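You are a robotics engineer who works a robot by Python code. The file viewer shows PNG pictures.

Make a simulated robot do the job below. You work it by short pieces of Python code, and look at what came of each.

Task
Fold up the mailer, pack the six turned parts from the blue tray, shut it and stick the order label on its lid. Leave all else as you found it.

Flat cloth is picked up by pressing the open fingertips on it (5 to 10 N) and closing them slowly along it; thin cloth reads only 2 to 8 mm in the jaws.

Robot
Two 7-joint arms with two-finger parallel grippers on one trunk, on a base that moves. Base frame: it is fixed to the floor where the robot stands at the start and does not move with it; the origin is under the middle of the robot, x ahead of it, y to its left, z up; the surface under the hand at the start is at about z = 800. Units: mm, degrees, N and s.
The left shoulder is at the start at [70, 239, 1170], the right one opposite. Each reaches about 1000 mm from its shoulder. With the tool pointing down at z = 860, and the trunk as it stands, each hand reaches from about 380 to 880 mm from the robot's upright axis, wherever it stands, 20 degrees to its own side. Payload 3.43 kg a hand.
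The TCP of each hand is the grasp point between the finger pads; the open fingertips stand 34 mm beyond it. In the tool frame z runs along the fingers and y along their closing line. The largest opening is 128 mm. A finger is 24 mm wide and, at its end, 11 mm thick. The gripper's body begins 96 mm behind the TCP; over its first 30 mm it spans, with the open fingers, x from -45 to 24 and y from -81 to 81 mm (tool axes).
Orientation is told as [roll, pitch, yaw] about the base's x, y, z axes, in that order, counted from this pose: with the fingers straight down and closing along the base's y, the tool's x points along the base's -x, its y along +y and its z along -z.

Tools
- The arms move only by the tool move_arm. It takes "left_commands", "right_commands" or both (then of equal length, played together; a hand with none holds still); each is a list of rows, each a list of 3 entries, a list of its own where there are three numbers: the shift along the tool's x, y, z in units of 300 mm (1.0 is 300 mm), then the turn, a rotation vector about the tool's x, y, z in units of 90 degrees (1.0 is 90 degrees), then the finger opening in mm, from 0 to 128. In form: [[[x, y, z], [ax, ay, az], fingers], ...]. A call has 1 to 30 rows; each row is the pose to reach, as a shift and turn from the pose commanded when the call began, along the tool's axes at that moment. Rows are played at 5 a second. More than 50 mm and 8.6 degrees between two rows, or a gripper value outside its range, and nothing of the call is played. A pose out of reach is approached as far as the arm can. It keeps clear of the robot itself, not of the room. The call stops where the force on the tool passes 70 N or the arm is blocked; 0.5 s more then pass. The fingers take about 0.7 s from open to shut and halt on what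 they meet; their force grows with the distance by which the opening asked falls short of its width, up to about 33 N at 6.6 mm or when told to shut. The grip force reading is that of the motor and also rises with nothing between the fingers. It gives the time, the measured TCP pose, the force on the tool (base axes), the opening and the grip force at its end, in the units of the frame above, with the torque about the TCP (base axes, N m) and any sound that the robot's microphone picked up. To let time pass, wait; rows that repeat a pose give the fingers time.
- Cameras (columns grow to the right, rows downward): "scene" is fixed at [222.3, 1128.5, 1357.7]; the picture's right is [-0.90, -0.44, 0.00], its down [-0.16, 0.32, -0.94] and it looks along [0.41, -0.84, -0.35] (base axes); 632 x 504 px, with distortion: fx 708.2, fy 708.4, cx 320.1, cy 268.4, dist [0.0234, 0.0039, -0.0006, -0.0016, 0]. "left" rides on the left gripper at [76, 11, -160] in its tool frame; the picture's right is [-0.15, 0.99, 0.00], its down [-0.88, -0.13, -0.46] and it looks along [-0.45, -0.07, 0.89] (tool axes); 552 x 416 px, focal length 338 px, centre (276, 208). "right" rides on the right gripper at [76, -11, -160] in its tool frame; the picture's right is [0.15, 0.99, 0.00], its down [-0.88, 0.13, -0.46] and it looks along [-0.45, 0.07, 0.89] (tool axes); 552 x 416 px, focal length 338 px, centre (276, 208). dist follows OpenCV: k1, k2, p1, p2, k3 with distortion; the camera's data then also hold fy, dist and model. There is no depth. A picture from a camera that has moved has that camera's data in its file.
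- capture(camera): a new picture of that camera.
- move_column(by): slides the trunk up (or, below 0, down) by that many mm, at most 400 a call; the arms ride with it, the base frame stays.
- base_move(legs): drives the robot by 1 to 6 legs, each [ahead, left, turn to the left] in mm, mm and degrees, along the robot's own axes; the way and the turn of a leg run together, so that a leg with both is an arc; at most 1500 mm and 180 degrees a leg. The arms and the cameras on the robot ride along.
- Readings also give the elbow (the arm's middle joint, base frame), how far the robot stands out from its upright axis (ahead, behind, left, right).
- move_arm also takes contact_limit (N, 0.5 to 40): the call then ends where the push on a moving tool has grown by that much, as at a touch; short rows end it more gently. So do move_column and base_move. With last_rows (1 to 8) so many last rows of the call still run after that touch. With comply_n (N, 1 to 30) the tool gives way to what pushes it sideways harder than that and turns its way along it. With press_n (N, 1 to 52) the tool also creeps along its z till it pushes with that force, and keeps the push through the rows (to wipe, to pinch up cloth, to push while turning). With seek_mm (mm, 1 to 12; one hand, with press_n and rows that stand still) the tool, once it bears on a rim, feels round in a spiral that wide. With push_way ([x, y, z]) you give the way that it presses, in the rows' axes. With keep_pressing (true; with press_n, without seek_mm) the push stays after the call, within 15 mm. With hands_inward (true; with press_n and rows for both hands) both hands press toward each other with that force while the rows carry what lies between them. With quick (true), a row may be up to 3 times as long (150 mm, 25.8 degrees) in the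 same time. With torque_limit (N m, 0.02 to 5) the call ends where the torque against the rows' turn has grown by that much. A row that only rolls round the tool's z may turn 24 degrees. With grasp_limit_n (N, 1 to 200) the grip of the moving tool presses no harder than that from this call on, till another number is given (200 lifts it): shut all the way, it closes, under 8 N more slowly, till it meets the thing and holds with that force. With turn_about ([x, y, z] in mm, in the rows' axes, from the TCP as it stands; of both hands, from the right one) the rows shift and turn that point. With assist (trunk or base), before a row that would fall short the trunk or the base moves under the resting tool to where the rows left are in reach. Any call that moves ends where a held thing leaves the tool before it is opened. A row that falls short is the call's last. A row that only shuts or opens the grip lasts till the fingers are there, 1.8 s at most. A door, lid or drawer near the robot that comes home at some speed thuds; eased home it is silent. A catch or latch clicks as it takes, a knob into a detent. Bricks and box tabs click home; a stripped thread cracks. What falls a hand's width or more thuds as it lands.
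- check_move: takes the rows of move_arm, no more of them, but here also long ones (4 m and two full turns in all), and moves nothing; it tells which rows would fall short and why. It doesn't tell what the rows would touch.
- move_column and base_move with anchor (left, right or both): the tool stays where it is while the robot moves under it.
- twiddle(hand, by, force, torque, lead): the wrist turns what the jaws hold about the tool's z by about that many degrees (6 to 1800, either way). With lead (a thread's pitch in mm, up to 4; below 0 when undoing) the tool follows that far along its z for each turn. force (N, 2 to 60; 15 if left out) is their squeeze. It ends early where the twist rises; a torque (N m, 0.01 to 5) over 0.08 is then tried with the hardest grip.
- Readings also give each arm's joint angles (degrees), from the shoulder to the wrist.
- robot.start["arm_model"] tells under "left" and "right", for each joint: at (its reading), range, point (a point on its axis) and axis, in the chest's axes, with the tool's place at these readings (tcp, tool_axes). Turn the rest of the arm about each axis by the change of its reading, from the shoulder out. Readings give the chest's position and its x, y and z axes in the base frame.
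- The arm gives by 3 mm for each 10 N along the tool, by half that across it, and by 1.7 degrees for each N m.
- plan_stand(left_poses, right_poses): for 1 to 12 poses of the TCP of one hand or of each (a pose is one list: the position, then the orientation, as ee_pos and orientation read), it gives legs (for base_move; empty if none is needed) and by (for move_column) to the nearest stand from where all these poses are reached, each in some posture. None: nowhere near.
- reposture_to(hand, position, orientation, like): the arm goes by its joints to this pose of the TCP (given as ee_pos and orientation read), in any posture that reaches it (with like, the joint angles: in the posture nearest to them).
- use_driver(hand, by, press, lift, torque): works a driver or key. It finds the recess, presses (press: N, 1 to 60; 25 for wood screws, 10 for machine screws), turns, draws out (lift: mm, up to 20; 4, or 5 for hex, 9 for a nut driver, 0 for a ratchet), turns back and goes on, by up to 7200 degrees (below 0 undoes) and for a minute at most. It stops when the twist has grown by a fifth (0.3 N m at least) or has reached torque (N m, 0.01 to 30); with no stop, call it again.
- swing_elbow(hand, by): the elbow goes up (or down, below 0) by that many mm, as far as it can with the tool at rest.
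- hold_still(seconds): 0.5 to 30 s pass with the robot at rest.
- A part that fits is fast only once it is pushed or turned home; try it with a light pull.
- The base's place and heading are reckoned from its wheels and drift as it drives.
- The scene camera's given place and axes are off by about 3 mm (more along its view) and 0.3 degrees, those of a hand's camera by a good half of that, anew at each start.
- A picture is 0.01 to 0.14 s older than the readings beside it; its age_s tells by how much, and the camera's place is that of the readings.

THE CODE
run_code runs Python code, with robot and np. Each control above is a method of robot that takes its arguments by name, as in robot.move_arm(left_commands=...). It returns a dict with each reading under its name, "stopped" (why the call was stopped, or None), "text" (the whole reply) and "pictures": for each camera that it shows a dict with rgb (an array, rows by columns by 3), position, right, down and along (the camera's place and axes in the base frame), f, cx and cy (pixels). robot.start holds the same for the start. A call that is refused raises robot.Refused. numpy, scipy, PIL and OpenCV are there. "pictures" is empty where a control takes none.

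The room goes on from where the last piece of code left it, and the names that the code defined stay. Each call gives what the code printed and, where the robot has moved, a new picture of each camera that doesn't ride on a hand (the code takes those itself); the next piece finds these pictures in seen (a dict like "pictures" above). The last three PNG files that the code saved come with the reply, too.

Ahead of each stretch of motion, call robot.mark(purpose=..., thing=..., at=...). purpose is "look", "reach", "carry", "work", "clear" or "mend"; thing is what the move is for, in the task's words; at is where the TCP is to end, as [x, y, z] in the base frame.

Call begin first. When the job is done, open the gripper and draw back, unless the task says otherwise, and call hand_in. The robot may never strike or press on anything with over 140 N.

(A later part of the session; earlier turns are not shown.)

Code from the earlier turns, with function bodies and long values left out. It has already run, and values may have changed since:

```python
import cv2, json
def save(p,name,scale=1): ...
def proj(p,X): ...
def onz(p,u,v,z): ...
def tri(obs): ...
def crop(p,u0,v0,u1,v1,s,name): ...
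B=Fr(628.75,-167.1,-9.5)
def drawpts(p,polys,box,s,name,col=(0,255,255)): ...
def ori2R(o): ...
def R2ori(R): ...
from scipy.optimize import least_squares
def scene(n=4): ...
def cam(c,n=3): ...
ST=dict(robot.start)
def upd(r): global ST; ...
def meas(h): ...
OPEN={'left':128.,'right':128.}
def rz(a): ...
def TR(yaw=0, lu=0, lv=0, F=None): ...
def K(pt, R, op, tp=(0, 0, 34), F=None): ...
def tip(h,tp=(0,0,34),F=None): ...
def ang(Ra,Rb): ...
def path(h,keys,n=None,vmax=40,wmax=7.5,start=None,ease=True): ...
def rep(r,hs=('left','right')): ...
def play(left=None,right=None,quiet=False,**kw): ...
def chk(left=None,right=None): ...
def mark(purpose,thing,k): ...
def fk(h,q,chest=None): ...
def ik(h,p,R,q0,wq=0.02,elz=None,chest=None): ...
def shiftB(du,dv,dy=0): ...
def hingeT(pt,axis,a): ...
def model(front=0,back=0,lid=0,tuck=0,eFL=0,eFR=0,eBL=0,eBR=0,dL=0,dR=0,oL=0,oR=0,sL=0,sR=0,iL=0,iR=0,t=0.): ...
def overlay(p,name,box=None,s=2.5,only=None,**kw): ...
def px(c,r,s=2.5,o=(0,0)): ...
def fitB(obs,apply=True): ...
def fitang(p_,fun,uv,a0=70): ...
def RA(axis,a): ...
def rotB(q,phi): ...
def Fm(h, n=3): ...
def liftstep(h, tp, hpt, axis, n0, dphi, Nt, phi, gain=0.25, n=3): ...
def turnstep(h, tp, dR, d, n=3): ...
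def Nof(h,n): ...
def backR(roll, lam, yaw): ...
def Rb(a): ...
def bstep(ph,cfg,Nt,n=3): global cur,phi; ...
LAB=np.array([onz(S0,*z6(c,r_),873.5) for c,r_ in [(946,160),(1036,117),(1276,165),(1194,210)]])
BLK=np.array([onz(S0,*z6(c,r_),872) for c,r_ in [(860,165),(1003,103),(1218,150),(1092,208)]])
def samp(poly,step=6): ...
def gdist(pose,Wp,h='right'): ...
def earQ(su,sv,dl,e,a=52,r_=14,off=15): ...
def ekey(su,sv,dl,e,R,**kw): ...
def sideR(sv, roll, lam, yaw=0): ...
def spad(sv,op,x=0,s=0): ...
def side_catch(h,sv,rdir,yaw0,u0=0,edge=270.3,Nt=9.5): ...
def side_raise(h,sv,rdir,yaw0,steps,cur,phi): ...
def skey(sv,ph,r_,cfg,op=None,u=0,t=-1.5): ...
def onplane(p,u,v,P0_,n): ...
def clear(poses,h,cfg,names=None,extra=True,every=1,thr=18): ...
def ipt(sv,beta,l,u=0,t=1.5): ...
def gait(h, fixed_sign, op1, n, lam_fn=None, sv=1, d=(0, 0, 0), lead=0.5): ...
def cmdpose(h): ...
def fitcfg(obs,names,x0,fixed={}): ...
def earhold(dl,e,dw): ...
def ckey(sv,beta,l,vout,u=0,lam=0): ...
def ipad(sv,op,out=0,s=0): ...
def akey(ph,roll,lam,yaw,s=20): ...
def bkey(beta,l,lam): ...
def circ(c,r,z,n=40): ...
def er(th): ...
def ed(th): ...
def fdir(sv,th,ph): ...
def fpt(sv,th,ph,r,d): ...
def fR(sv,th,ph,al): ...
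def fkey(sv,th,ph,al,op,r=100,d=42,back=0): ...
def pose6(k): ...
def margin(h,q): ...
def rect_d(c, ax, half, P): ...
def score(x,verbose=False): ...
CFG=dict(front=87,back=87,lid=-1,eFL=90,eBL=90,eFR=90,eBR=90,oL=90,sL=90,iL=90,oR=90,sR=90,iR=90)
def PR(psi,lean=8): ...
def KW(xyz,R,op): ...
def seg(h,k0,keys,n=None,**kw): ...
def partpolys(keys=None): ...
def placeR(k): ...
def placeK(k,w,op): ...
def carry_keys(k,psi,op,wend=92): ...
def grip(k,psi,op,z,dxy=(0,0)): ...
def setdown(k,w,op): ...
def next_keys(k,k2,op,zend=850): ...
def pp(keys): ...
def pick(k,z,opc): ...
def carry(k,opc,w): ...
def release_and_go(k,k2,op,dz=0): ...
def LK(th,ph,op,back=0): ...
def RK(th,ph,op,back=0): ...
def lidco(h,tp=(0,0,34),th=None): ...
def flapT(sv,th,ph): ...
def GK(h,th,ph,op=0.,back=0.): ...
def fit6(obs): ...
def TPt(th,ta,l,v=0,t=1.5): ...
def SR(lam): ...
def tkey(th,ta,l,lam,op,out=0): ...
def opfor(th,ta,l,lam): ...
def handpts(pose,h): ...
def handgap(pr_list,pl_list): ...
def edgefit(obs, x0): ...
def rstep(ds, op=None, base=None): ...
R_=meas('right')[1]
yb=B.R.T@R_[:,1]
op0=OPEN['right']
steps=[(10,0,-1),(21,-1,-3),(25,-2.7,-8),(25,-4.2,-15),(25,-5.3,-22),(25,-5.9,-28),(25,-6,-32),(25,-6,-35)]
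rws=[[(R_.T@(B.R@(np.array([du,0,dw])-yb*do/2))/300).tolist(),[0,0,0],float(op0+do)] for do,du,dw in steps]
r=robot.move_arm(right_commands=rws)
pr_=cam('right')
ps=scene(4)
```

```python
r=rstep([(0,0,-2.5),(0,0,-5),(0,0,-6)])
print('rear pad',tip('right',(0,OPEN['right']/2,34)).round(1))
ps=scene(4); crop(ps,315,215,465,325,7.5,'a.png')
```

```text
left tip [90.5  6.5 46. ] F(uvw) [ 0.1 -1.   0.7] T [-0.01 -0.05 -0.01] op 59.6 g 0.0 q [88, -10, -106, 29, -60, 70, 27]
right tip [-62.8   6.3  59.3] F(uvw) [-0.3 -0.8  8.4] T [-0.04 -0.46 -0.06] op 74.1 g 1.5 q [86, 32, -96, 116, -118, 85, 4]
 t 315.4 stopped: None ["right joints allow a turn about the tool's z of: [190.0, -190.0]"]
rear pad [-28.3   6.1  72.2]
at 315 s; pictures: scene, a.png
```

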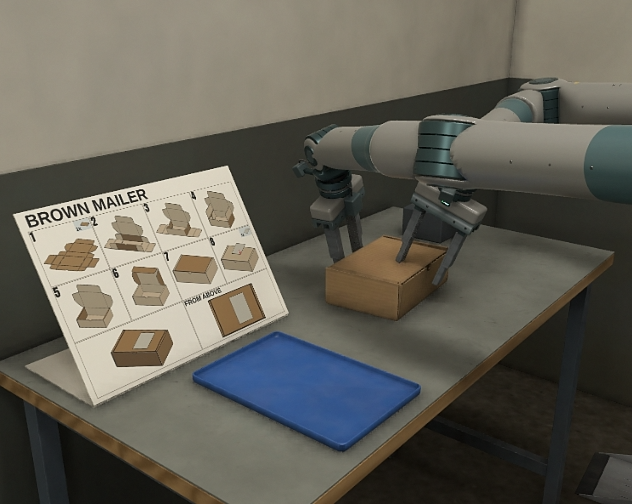

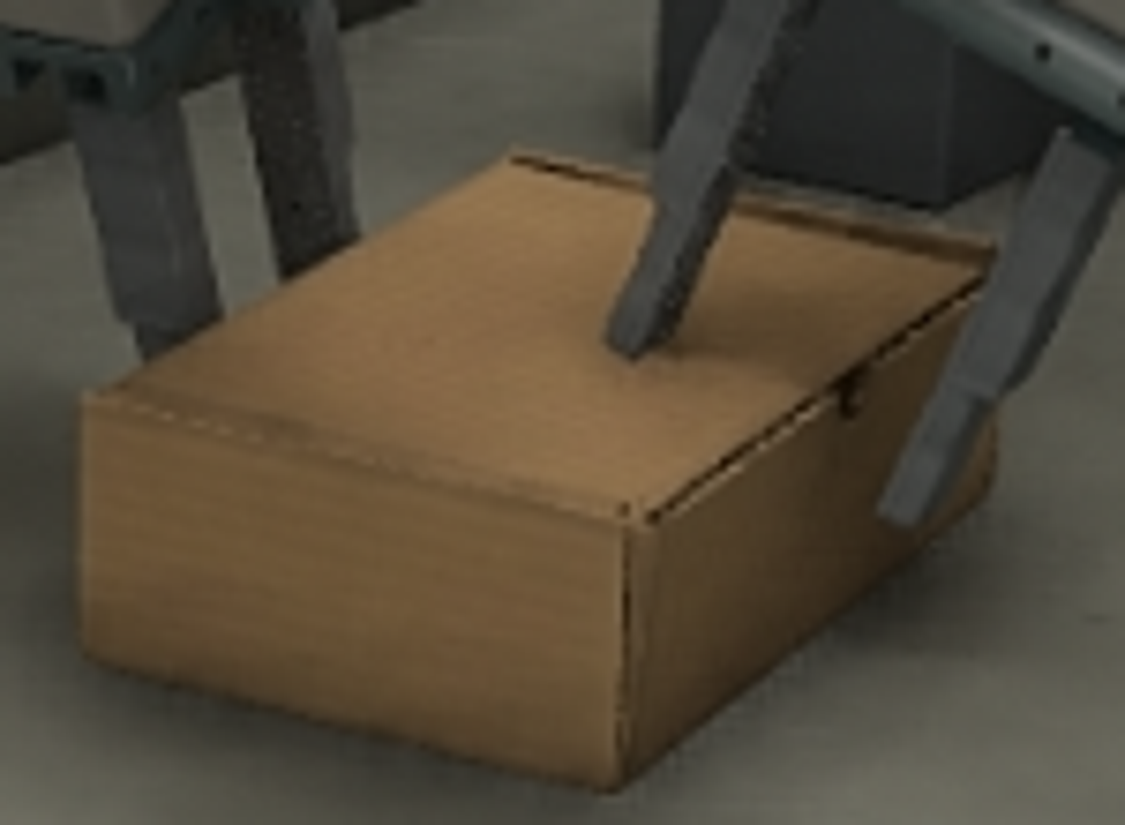

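```python
p,R=cmdpose('right'); pm,Rm=meas('right')
b=[(pm+[0,0,1],Rm,74.),(pm+[0,0,8],Rm,74.)]+path('right',[(pm+B.R@np.array([-8,-8,42.]),Rm,70.),(pm+B.R@np.array([-35,-70,85.]),RA((0,1,0),-8)@Rm,56.)],start=(pm+[0,0,8],Rm,74.))
pL,RL=meas('left')
a=path('left',[(pL+B.R@np.array([9,2,6.]),RL,60.),K((101,25,98),TR(180,0,17),56),K((85,35,135),TR(180,-3,12),48)],len(b))
mark('clear','lid of the mailer',b[-1])
r=play(left=a,right=b)
pl_=cam('left'); pr_=cam('right'); ps=scene(6)
save(pl_,'b.png',2); save(pr_,'c.png',2); crop(ps,315,195,485,330,6.5,'a.png')
```

```text
left tip [ 83.3  35.5 137.5] F(uvw) [0.2 0.2 0.5] T [-0.03 -0.    0.01] op 48.2 g 0.0 q [99, -5, -110, 44, -61, 73, 37]
right tip [-92.8 -64.4 145.9] F(uvw) [ 0.1 -0.1 -1. ] T [-0.02 -0.02 -0.02] op 55.7 g 0.1 q [94, 43, -94, 133, -118, 90, 7]
 t 318.1 stopped: None ["left joints allow a turn about the tool's z of: [210.0, -140.0]", "right joints allow a turn about the tool's z of: [180.0, -200.0]"]
at 318 s; pictures: scene, b.png, c.png, a.png
```

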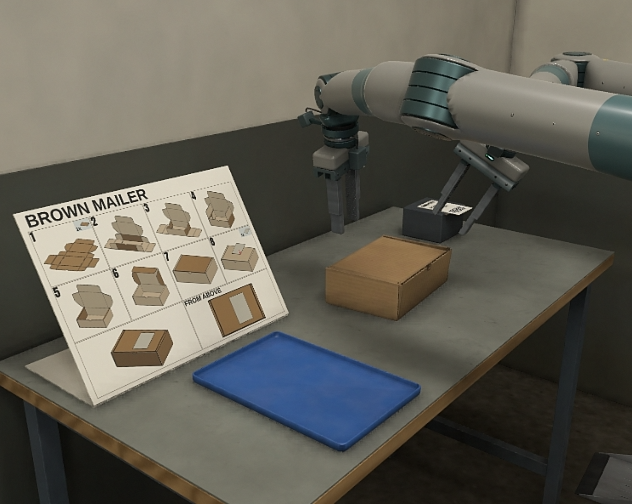

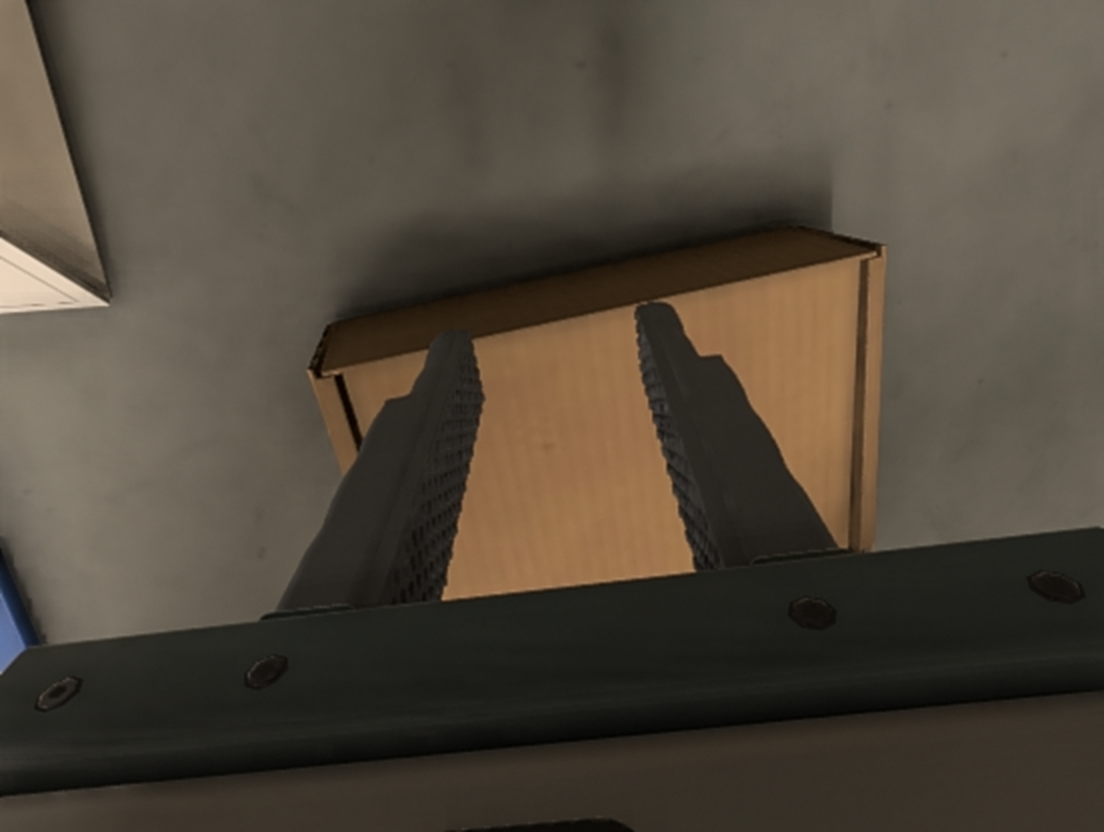

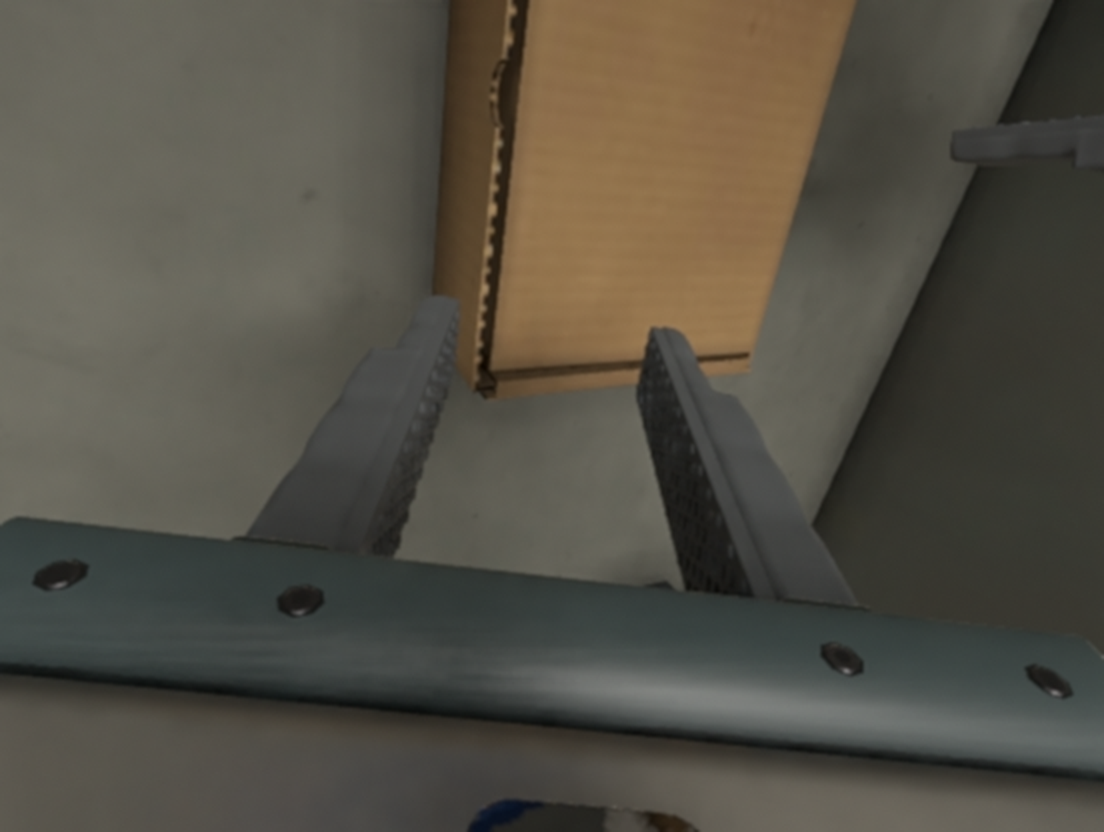

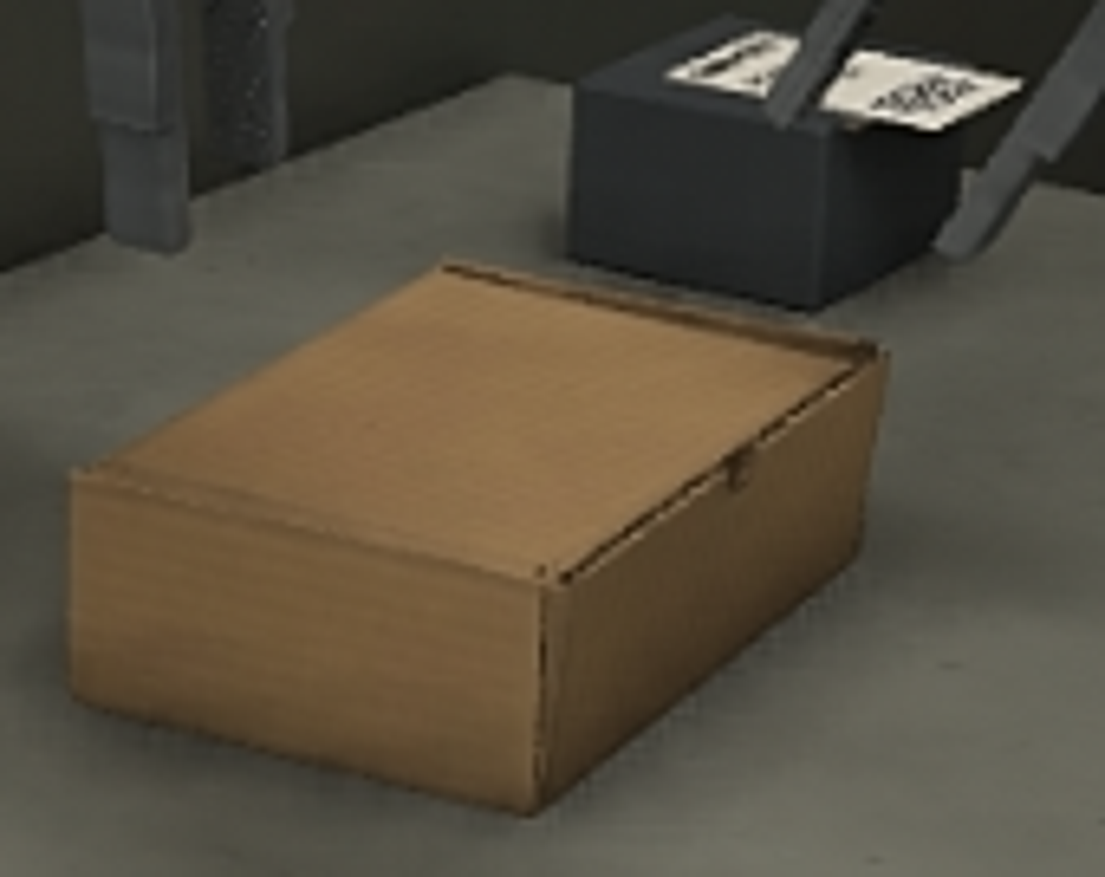

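```python
so=(315,195)
obS=[(ps,q_,px(*c,6.5,so)) for q_,c in [((78,120,1),(72,697)),((-78,120,1),(530,814)),((78,120,74.8),(71,474)),((-78,120,74.8),(541,586)),((-78.4,-115.5,1),(862,548))]]
obL=[(pl_,q_,px(*c,2)) for q_,c in [((78,120,74.8),(307,371)),((78,-120,74.8),(886,245)),((78,120,1),(326,325)),((78,-120,1),(800,226))]]
obR=[(pr_,q_,px(*c,2)) for q_,c in [((78,-120,74.8),(750,372)),((-78,-120,74.8),(487,399))]]
fitB(obS,False); fitB(obL,False); fitB(obR,False); fitB(obS+obL+obR)
for nm,p_,c,z in [('lid front R',pr_,(492,372),873),('lid back R',pr_,(748,352),876),('lid back L',pl_,(342,375),876),('lid back R',pl_,(862,257),876)]: print(nm,B.L(onz(p_,*px(*c,2),z)).round(1))
Hm=cv2.getPerspectiveTransform(np.float32([(78,121),(277,118),(310,263),(124,261)]),np.float32([(78,120),(78,-120),(-78,-120),(-78,120)]))
print(cv2.perspectiveTransform(np.float32([[(165,139),(230,139),(256,246),(196,246)]]),Hm).round(0))
crop(scene(8),85,270,290,385,5.5,'a.png')
LABc=(LAB[2]+LAB[3])/2; LABd=(LAB[0]+LAB[1])/2-LABc; hd=np.degrees(np.arctan2(LABd[1],LABd[0])); print(LABc,np.linalg.norm(LABd),hd)
def HR(head,tilt,side):
    # horizontal tool heading 'head' (world deg), pointing down by tilt; camera on left (side=+1) or right (-1)
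    z=rz(head)@np.array([np.cos(np.radians(tilt)),0,-np.sin(np.radians(tilt))]); x=rz(head)@np.array([0,side,0.]); return np.c_[x,np.cross(z,x),z]
qn=np.array(ST['right_joint angles']); print(qn)
for side in (1,-1):
    for q0 in ([80,60,-80,100,-160,50,40],[70,60,-70,100,-40,-45,-100 if side==1 else 60],[50,40,-30,110,0,-40,-60 if side==1 else 100]):
        kpk=KW(LABc+LABd/115*20,HR(hd,7,side),20); kpl=KW(B.W([-40,-24,92]),HR(B.yaw,12,side),0)
        q1,e1=ik('right',kpk[0],kpk[1],np.array(q0,float)); q2,e2=ik('right',kpl[0],kpl[1],q1)
        print(side,q1.round(0),round(e1,1),'elbow',fk('right',q1)[2][3].round(0),'|',q2.round(0),round(e2,1),fk('right',q2)[2][3].round(0))
```

```text
shift [ 1.  -1.5  0. ] dyaw -0.29 res [-0.4, 0.1, 0.4, 0.4, -0.1, -0.7, 0.4, -1.4, -0.3, 1.7]
shift [-0.1 -0.4  0. ] dyaw 0.15 res [1.5, 0.0, -0.6, 0.3, 1.5, -1.0, -3.5, -0.3]
shift [-1.3  2.9  0. ] dyaw 0.13 res [0.3, 0.1, -0.2, -0.0]
shift [-0.1  0.5  0. ] dyaw -0.09 res [-0.4, 0.7, 0.6, 0.9, -0.1, -0.2, 0.6, -0.9, -0.4, 2.0, 0.4, -0.5, -1.3, 1.0, 0.6, -1.5, -4.0, 0.2, 0.1, 2.3, 0.4, 2.0]
B [ 671.5 -131.6  800. ] -6.67
lid front R [ -76.8 -106.2   73. ]
lid back R [  69.5 -104.6   76. ]
lid back L [ 73.6 108.3  76. ]
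lid back R [  76.1 -109.3   76. ]
[[[ 58.  20.]
  [ 57. -59.]
  [-59. -57.]
  [-59.  19.]]]
[ 622.16595643 -528.30096479  873.5       ] 115.54357927613067 -13.749577946537434
[  94.    42.8  -94.   133.1 -117.5   90.4    7.4]
1 [  -4.   21.   21.  115. -164.   34.  -83.] 0.0 elbow [  73. -405.  784.] | [  -6.  -23.    8.  128. -164.   40. -124.] 65.5 [ 61. -77. 784.]
1 [  51.   77.  -93.  115.  -39.  -61. -147.] 0.0 elbow [ 171. -650. 1100.] | [  61.   34. -101.  130.  -23. -105. -172.] 0.0 [ 395. -454.  994.]
1 [  27.   76.  -65.  115.  -39.  -57. -153.] 0.0 elbow [ 146. -648. 1070.] | [  61.   34. -101.  130.  -23. -105. -172.] 0.0 [ 395. -454.  994.]
-1 [  -2.   15.   26.  115. -156.   36.   84.] 0.0 elbow [  90. -365.  770.] | [  -6.  -23.    8.  128. -164.   40.   56.] 65.5 [ 61. -77. 784.]
-1 [ 49.  77. -91. 115. -39. -61.  33.] 0.0 elbow [ 169. -650. 1098.] | [  53.   35.  -92.  130.  -26. -101.    1.] 0.0 [ 369. -458.  959.]
-1 [ 25.  76. -62. 115. -39. -56.  26.] 0.0 elbow [ 143. -648. 1067.] | [ 37.  33. -73. 130. -32. -93. -14.] 0.0 [ 308. -448.  887.]
at 318 s; pictures: a.png
```

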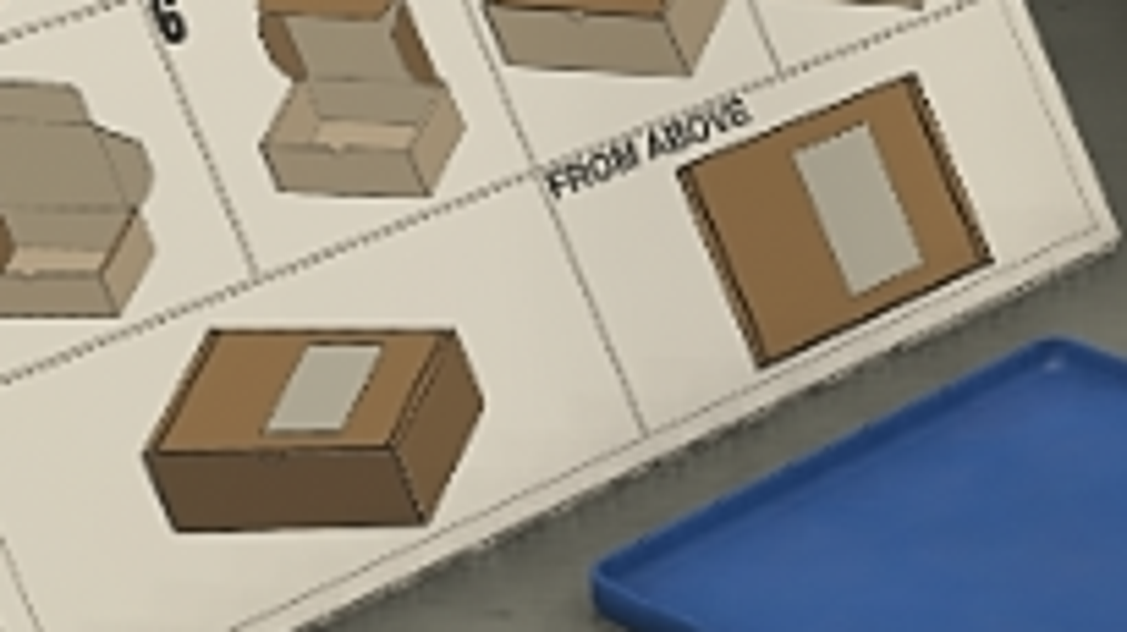

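```python
LD=LABd/np.linalg.norm(LABd)
kpre=KW(LABc-LD*45+[0,0,12],HR(hd,10,-1),30)
cands=[]
for q0 in ([85,80,-125,120,-30,-65,60],[70,80,-110,120,-35,-65,45],[50,80,-90,120,-40,-62,33]):
    q1,e=ik('right',kpre[0],kpre[1],np.array(q0,float)); cands.append(q1)
    tr=[fk('right',qn+(q1-qn)*s) for s in np.linspace(0,1,11)]
    print(q1.round(0),round(e,1),'elbow',tr[-1][2][3].round(0))
    print('  tips',[(t[0]+t[1][:,2]*34).round(0).astype(int).tolist() for t in tr])
    ps_=[(t[0],t[1],40.) for t in tr]
    CFG.update(lid=89,tuck=88,back=91)
    clear(ps_,'right',CFG,names=['lid','front','oR'],thr=70); print('  hands',handgap(ps_,[(*meas('left'),48.)]*11))
q1=cands[1]
tr=[fk('right',qn+(q1-qn)*s) for s in np.linspace(0,1,29)[1:]]
ps_=[(t[0],t[1],40.) for t in tr]
print(max(ang(a_[1],b_[1]) for a_,b_ in zip(ps_,ps_[1:])),max(np.linalg.norm(a_[0]-b_[0]) for a_,b_ in zip(ps_,ps_[1:])))
c_=chk(right=ps_)
c_=chk(right=[KW(LABc-LD*80+[0,0,60],HR(hd,35,1),30),KW(LABc-LD*45+[0,0,12],HR(hd,10,1),30),KW(LABc+LD*20,HR(hd,7,1),30)])
```

```text
[  82.   81. -131.  126.  -38.  -69.   35.] 0.0 elbow [ 159. -659. 1148.]
  tips [[570, -185, 949], [527, -155, 904], [488, -124, 884], [465, -95, 886], [466, -78, 904], [491, -81, 926], [534, -113, 942], [581, -178, 945], [613, -274, 934], [616, -392, 911], [578, -518, 885]]
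{'oR-fp': (37.9, 8), 'front-fp': (40.5, 7), 'lid-fp': (42.2, 7), 'label-fp': (48.0, 10), 'label-fm': (51.4, 10)}
  hands (120, 'body')
[  67.   83. -114.  126.  -38.  -67.   33.] 0.0 elbow [ 146. -661. 1136.]
  tips [[570, -185, 949], [526, -151, 903], [486, -116, 884], [463, -85, 889], [465, -68, 909], [491, -73, 933], [535, -108, 949], [581, -175, 951], [613, -272, 937], [615, -391, 912], [578, -518, 885]]
{'oR-fp': (37.9, 8), 'front-fp': (45.3, 7), 'lid-fp': (45.8, 8), 'label-fp': (48.0, 10), 'label-fm': (51.4, 10)}
  hands (120, 'body')
[ 47.  83. -93. 126. -38. -65.  30.] 0.0 elbow [ 133. -661. 1124.]
  tips [[570, -185, 949], [524, -145, 902], [483, -106, 885], [461, -73, 894], [464, -57, 917], [492, -65, 942], [536, -104, 957], [581, -174, 956], [612, -273, 938], [614, -392, 911], [578, -518, 885]]
{'oR-fp': (39.3, 8), 'lid-fp': (47.0, 8), 'label-fp': (48.0, 10), 'front-fp': (48.3, 1), 'label-fm': (51.4, 10)}
  hands (120, 'body')
7.86493192770673 44.933431938184086
right hand would fall short: row 28 (row 28: joint 2, 5 at its end (1 is at the shoulder); short by 9.0 mm and 68.0 degrees; another posture of the arm reaches the last pose; with assist the robot looks for a place from which the rows are in reach)
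right hand would fall short: row 2, 3 (row 2: joint 5 at its end (1 is at the shoulder); short by 66.0 mm and 24.0 degrees; another posture of the arm reaches the last pose; with assist the robot looks for a place from which the rows are in reach)
at 318 s; pictures: scene
```

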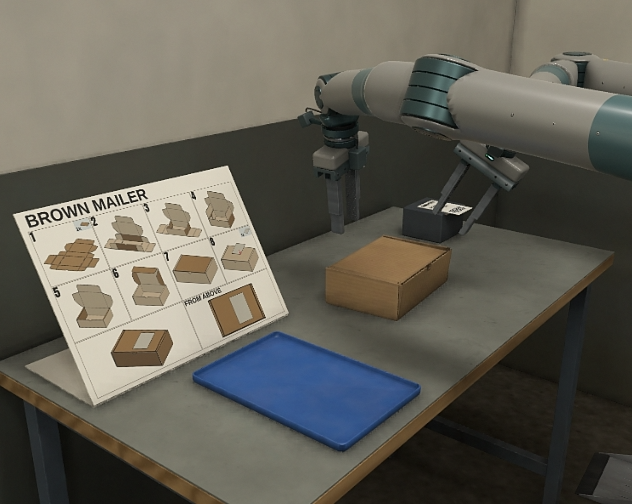

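```python
kpre=KW(LABc-LD*35+[0,0,58],HR(hd,18,-1),56)
q1,e=ik('right',kpre[0],kpre[1],np.array([85,80,-125,120,-40,-65,40.])); print(q1.round(0),e,kpre[0].round(0))
tr=[fk('right',qn+(q1-qn)*s) for s in np.linspace(0,1,21)]
print([(t[0]+t[1][:,2]*34).round(0).astype(int).tolist() for t in tr[::2]])
ps_=[(t[0],t[1],56.) for t in tr]
clear(ps_,'right',CFG,names=['lid','front','oR'],thr=90); print('hands',handgap(ps_,[(*meas('left'),48.)]*21),'min z',min(handpts(k,'right')[:,2].min() for k in ps_))
o_=R2ori(kpre[1]); print(o_, ang(ori2R(o_),kpre[1]))
q2,e=ik('right',*KW(LABc+LD*18,HR(hd,7,-1),20)[:2],q1); print(q2.round(0),e)
q3,e=ik('right',*KW(B.W([-40,-20,92]),HR(B.yaw,12,-1),0)[:2],q2); print(q3.round(0),e)
```

```text
[  90.   88. -123.  132.  -16.  -58.   18.] 0.008181373664849164 [ 557. -512.  942.]
[[570, -185, 949], [522, -160, 912], [478, -131, 901], [453, -103, 915], [454, -84, 945], [482, -87, 979], [530, -119, 1006], [581, -185, 1017], [619, -281, 1006], [625, -398, 975], [588, -520, 931]]
{'label-fp': (50.5, 20), 'front-fp': (53.4, 2), 'lid-fp': (56.8, 2), 'front-fm': (72.6, 0), 'lid-fm': (75.9, 0), 'oR-fp': (78.8, 2), 'block-fp': (79.2, 19), 'oR-fm': (84.3, 0), 'label-fm': (88.4, 20)}
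hands (120, 'body') min z 885.8440108641374
[-72.           0.          76.25042205] 6.9848828412188196e-15
[  77.   75. -124.  115.  -39.  -67.   40.] 0.007269767802954533
[  71.   31. -113.  129.  -17. -109.   19.] 0.009331053457758457
at 318 s; pictures: none, as the robot has not moved
```

```python
kpre=KW(LABc-LD*28+[0,8,52],HR(hd-8,16,-1),56)
q1,e=ik('right',kpre[0],kpre[1],np.array([72,76,-108,125,-30,-65,30.])); print(q1.round(0),e,kpre[0].round(0))
tr=[fk('right',qn+(q1-qn)*s) for s in np.linspace(0,1,21)]; ps_=[(t[0],t[1],56.) for t in tr]
clear(ps_,'right',CFG,names=['lid','front','oR'],thr=70)
o_=R2ori(kpre[1])
mark('reach','order label',kpre)
try:
    r=robot.reposture_to(hand='right',position=kpre[0].round(1).tolist(),orientation=np.round(o_,2).tolist(),like=q1.round(1).tolist()); upd(r); rep(r)
    print(meas('right')[0]-kpre[0],ang(meas('right')[1],kpre[1]))
    pr_=cam('right'); drawpts(pr_,[np.r_[LAB,LAB[:1]],np.r_[BLK,BLK[:1]]],(0,0,552,416),2.2,'c.png')
except robot.Refused as ex: print('refused',ex)
```

```text
[  74.   81. -108.  132.  -16.  -74.   20.] 0.0035238632536979887 [ 565. -502.  935.]
{'label-fp': (39.9, 20), 'front-fp': (54.7, 2), 'lid-fp': (58.7, 2), 'block-fp': (67.8, 19)}
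left tip [ 82.9  35.4 137.6] F(uvw) [ 0.   0.  -0.5] T [ 0.01 -0.05 -0.01] op 48.2 g 0.0 q [99, -5, -110, 44, -61, 72, 37]
right tip [ -31.7 -388.2  125.8] F(uvw) [ 0.6 -0.8  0.1] T [-0.    0.02 -0.01] op 55.7 g 0.0 q [67, 81, -101, 133, -15, -74, 18]
 t 323.2 stopped: None []
[-0.01205268  0.13529295  0.4283299 ] 0.2872405550453257
at 323 s; pictures: scene, c.png
```

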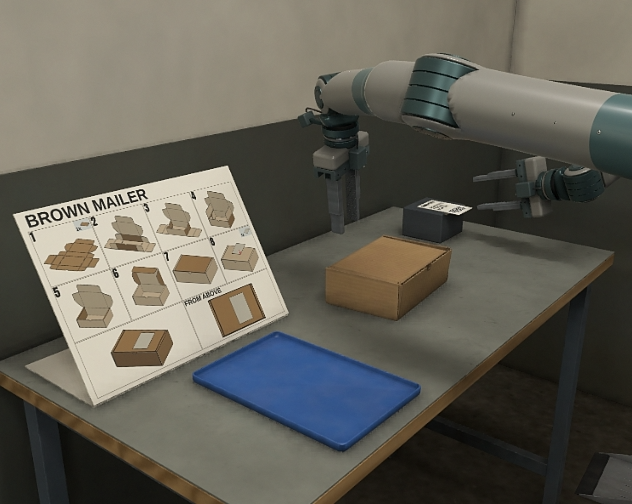

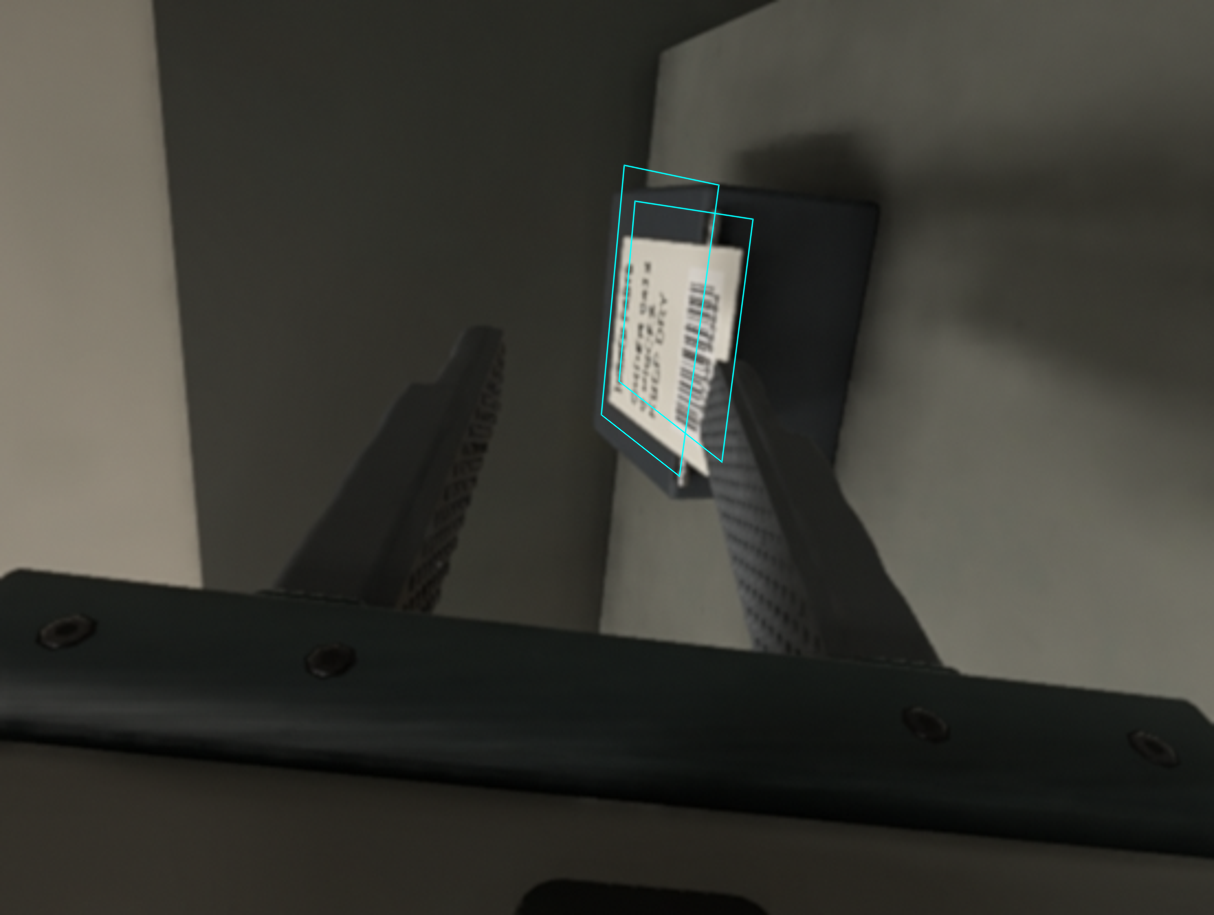

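```python
ps=scene(8); pr_=cam('right',5); PRlab=pr_; PSlab=ps
crop(ps,395,190,485,250,12,'a.png'); crop(pr_,255,70,415,240,6,'c.png')
```

```text
at 323 s; pictures: a.png, c.png
```

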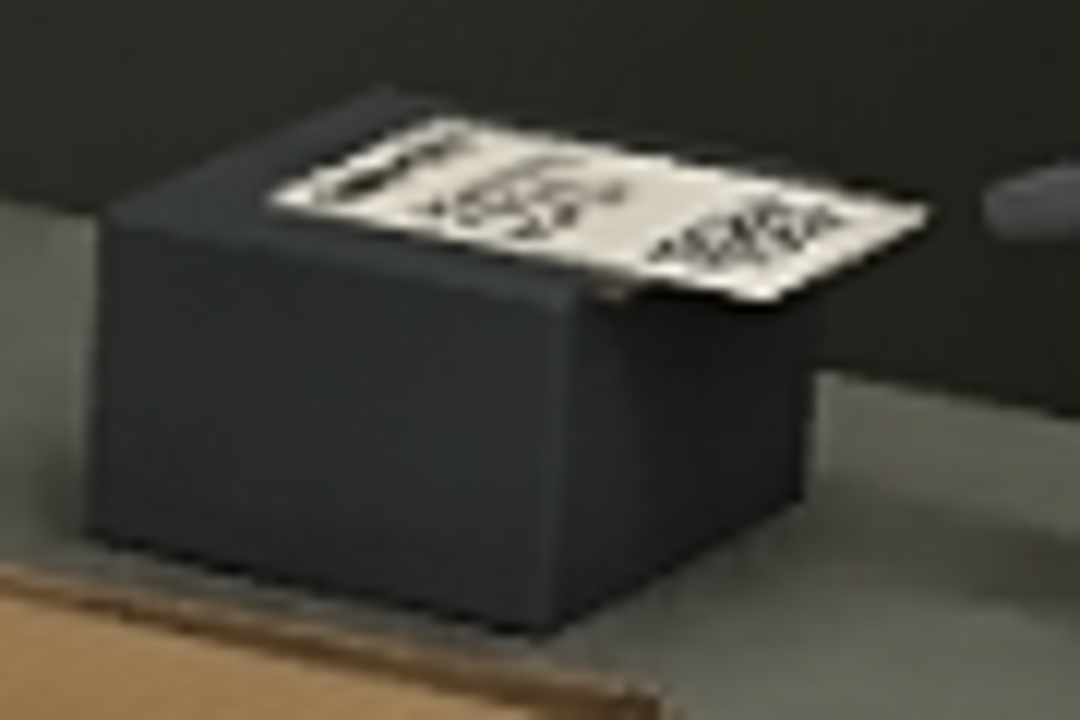

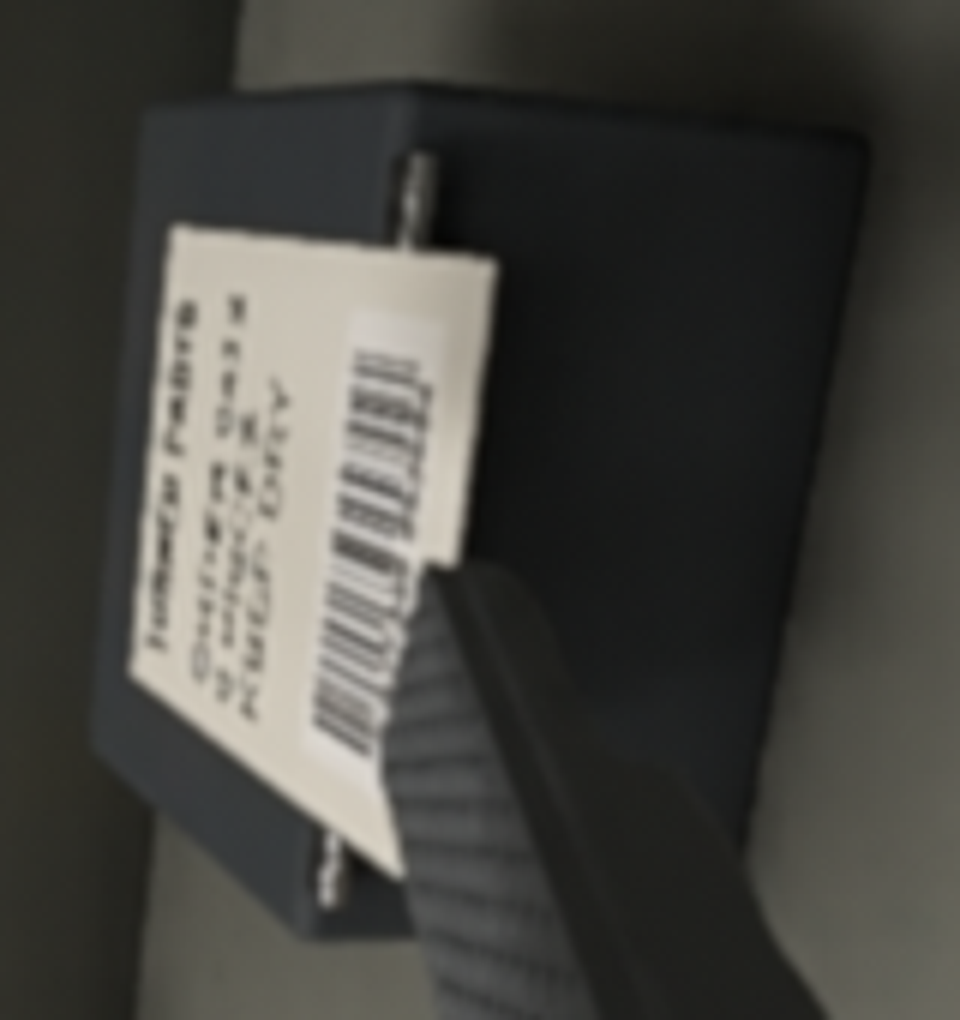

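```python
so=(395,190); ro=(255,70)
S_=lambda c: px(*c,12,so); R__=lambda c: px(*c,6,ro)
for nm,cs,cr in [('far L',(258,200),(129,675)),('far R',(445,115),(173,225)),('near R',(936,208),(499,260)),('bar L',(612,290),(328,905))]:
    X,e=tri([(ps,*S_(cs)),(pr_,*R__(cr))]); print(nm,X.round(1),e)
def labc(x):
    c=x[:3]; d=rz(x[3])@np.array([1.,0,0]); l=rz(x[3])@np.array([0,1.,0])
    return np.array([c+d*x[4]+l*x[5]/2,c+d*x[4]-l*x[5]/2,c-l*x[5]/2,c+l*x[5]/2])
def f(x):
    C=labc(x)
    return np.r_[(proj(ps,C)-np.array([S_(c) for c in [(258,200),(445,115),(936,208),(768,305)]])).ravel(),(proj(pr_,C[:3])-np.array([R__(c) for c in [(129,675),(173,225),(499,260)]])).ravel()]
s=least_squares(f,[620,-515,877,-14,115,78]); print(s.x.round(1),s.fun.round(1)); LX=s.x; LAB=labc(LX); print(LAB.round(1))
LABc=LX[:3].copy(); hd=LX[3]; LD=rz(hd)@np.array([1.,0,0]); LL=rz(hd)@np.array([0,1.,0])
for nm,c,z in [('barR',(420,155),LX[2]-2),('barL',(328,905),LX[2]-2),('block foot R',(866,140),800)]:
    X=onz(pr_,*R__(c),z); print(nm,((X-LABc)@LD).round(1),((X-LABc)@LL).round(1))
X=onz(ps,*S_((545,640)),800); print('foot L',((X-LABc)@LD).round(1),((X-LABc)@LL).round(1))
drawpts(pr_,[np.r_[LAB,LAB[:1]]],(255,70,415,240),5,'c.png')
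```

```text
far L [ 741.3 -504.5  877.3] [array([-0. , -0.5]), array([1. , 0.2])]
far R [ 724.5 -579.8  878.5] [array([ 0. , -0.2]), array([0.5, 0.2])]
near R [ 612.7 -557.7  877.3] [array([ 0. , -0.1]), array([0.4, 0.1])]
bar L [ 657.4 -475.9  875.4] [array([ 0., -0.]), array([0.1, 0. ])]
[ 619.8 -519.6  877.9  -11.4  116.5   77.5] [-0.2 -0.7 -0.6 -0.1  0.2 -0.3 -0.  -1.3  0.5  0.2  0.5 -0.2  0.   0.1]
[[ 741.7 -504.6  877.9]
 [ 726.4 -580.5  877.9]
 [ 612.2 -557.6  877.9]
 [ 627.4 -481.6  877.9]]
barR 29.2 -50.3
barL 27.5 50.0
block foot R 43.3 -59.7
foot L 36.9 51.9
at 323 s; pictures: c.png
```

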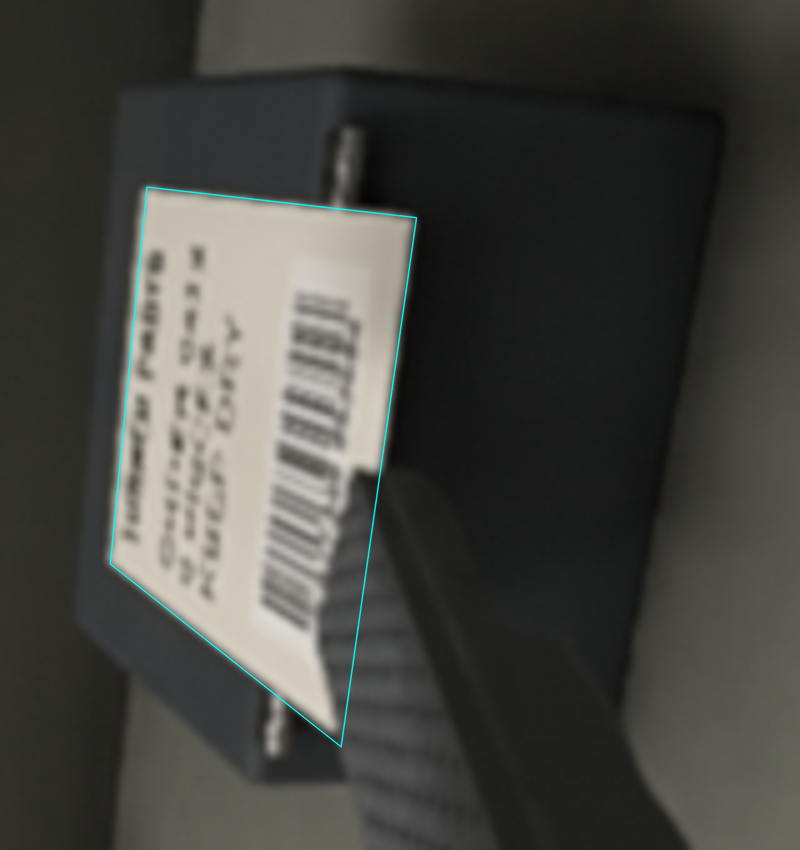

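```python
RG=HR(hd,5,-1); ZL=877.7
kq=[KW([*(LABc-LD*20)[:2],ZL+14],HR(hd-2,8,-1),34),KW([*(LABc-LD*8)[:2],ZL+1.5],RG,26),KW([*(LABc+LD*17)[:2],ZL-0.4],RG,22)]
b=path('right',kq,vmax=16)
print('min z',min(handpts(k,'right')[:,2].min() for k in b)); c_=chk(right=b)
if 'every row' in c_['text']:
    mark('reach','order label',b[-1])
    r=play(right=b)
    tp_=meas('right')[0]+meas('right')[1][:,2]*34; print('depth',(tp_-LABc)@LD,'side',(tp_-LABc)@LL,'z',tp_[2])
    pr_=cam('right'); drawpts(pr_,[np.r_[LAB,LAB[:1]]],(130,60,430,300),3.6,'c.png'); crop(scene(4),395,170,545,260,7,'a.png')
```

```text
min z 807.9384760117642
every row is in reach
right tip [   8.1 -391.5   75.2] F(uvw) [-0.8  0.2  0. ] T [0.02 0.   0.02] op 22.7 g 0.0 q [62, 77, -108, 116, -43, -64, 37]
 t 325.3 stopped: None ["right joints allow a turn about the tool's z of: [140.0, -220.0]"]
depth 14.353772160407752 side 1.0465384562989017 z 875.1776123200733
at 325 s; pictures: scene, c.png, a.png
```

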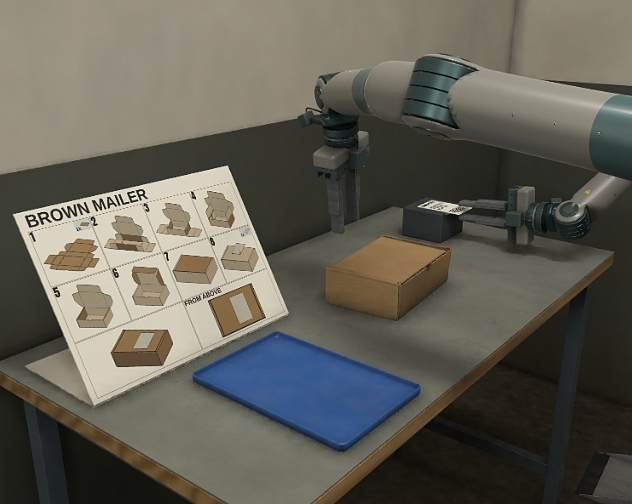

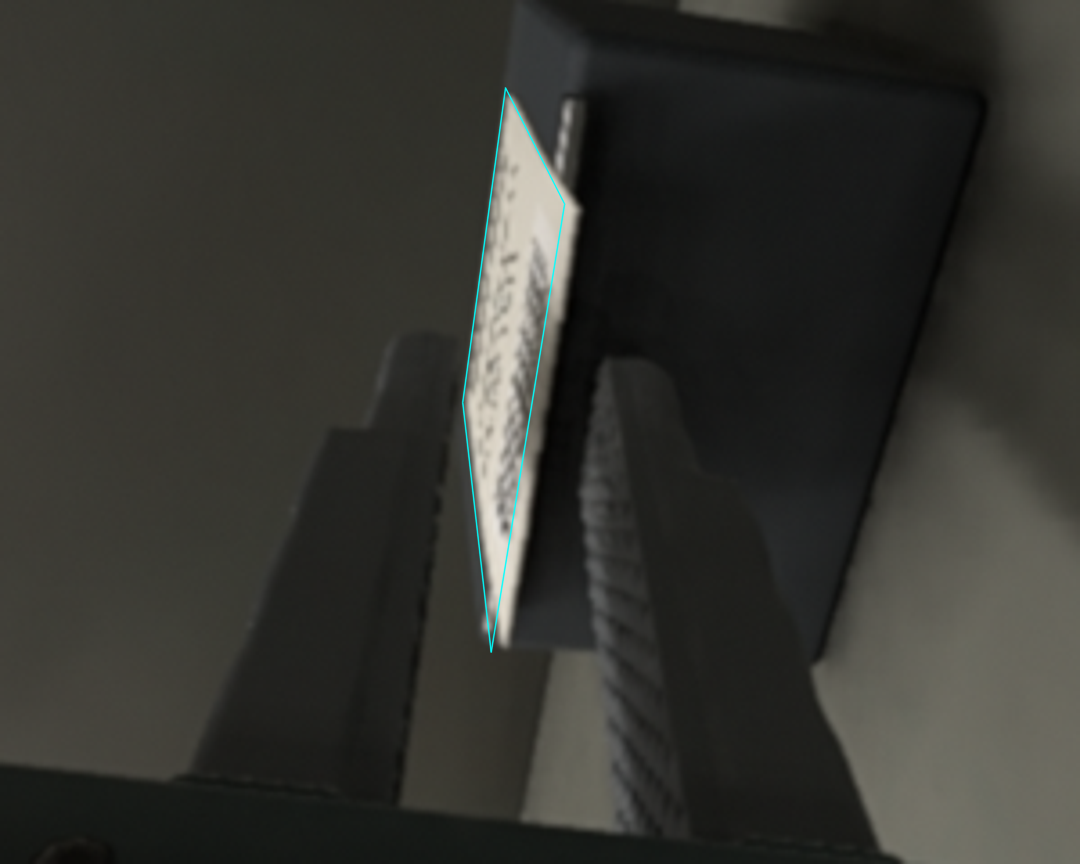

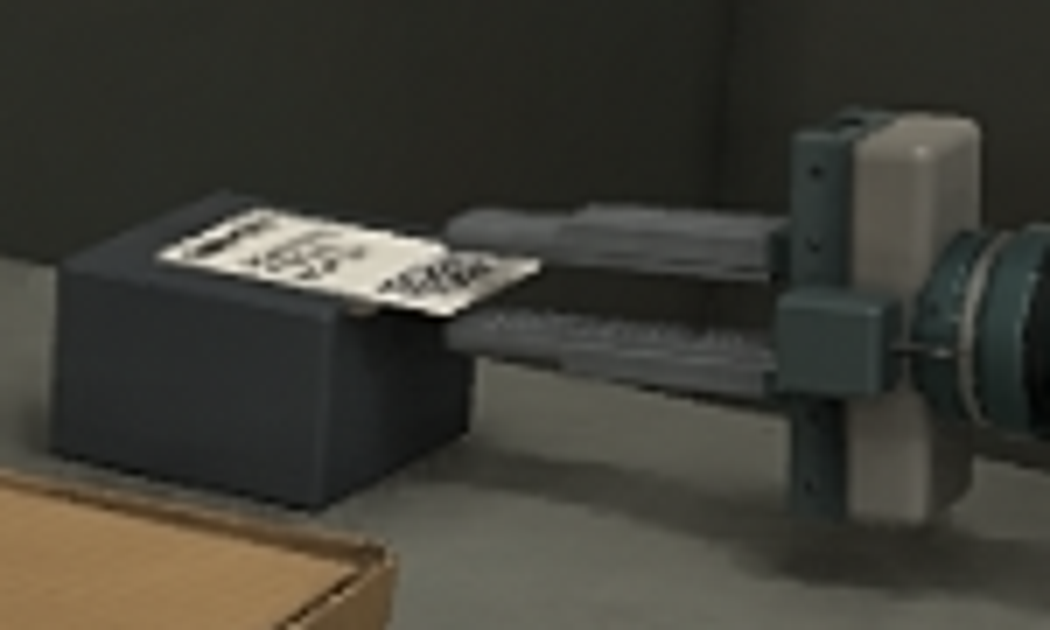

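```python
p,R=meas('right'); d=LD*3.5+[0,0,1.6]
b=[(p+d,R,14.),(p+d,R,4.),(p+d,R,0.),(p+d,R,0.)]
r=play(right=b)
tp_=meas('right')[0]+meas('right')[1][:,2]*34; print('depth',(tp_-LABc)@LD,'side',(tp_-LABc)@LL,'z',tp_[2])
GRIP_L=(meas('right')[0].copy(),meas('right')[1].copy())
pr_=cam('right'); drawpts(pr_,[np.r_[LAB,LAB[:1]]],(130,60,430,300),3.6,'c.png'); crop(scene(4),395,170,545,260,7,'a.png')
```

```text
right tip [  13.5 -391.6   77.5] F(uvw) [ 1.   0.5 -0.5] T [ 0.04 -0.02  0.04] op 0.3 g 33.1 q [62, 77, -107, 115, -44, -64, 38]
 t 327.3 stopped: None ["right joints allow a turn about the tool's z of: [140.0, -220.0]"]
depth 19.73253466278573 side 1.4251820886652495 z 877.4732531851947
at 327 s; pictures: scene, c.png, a.png
```

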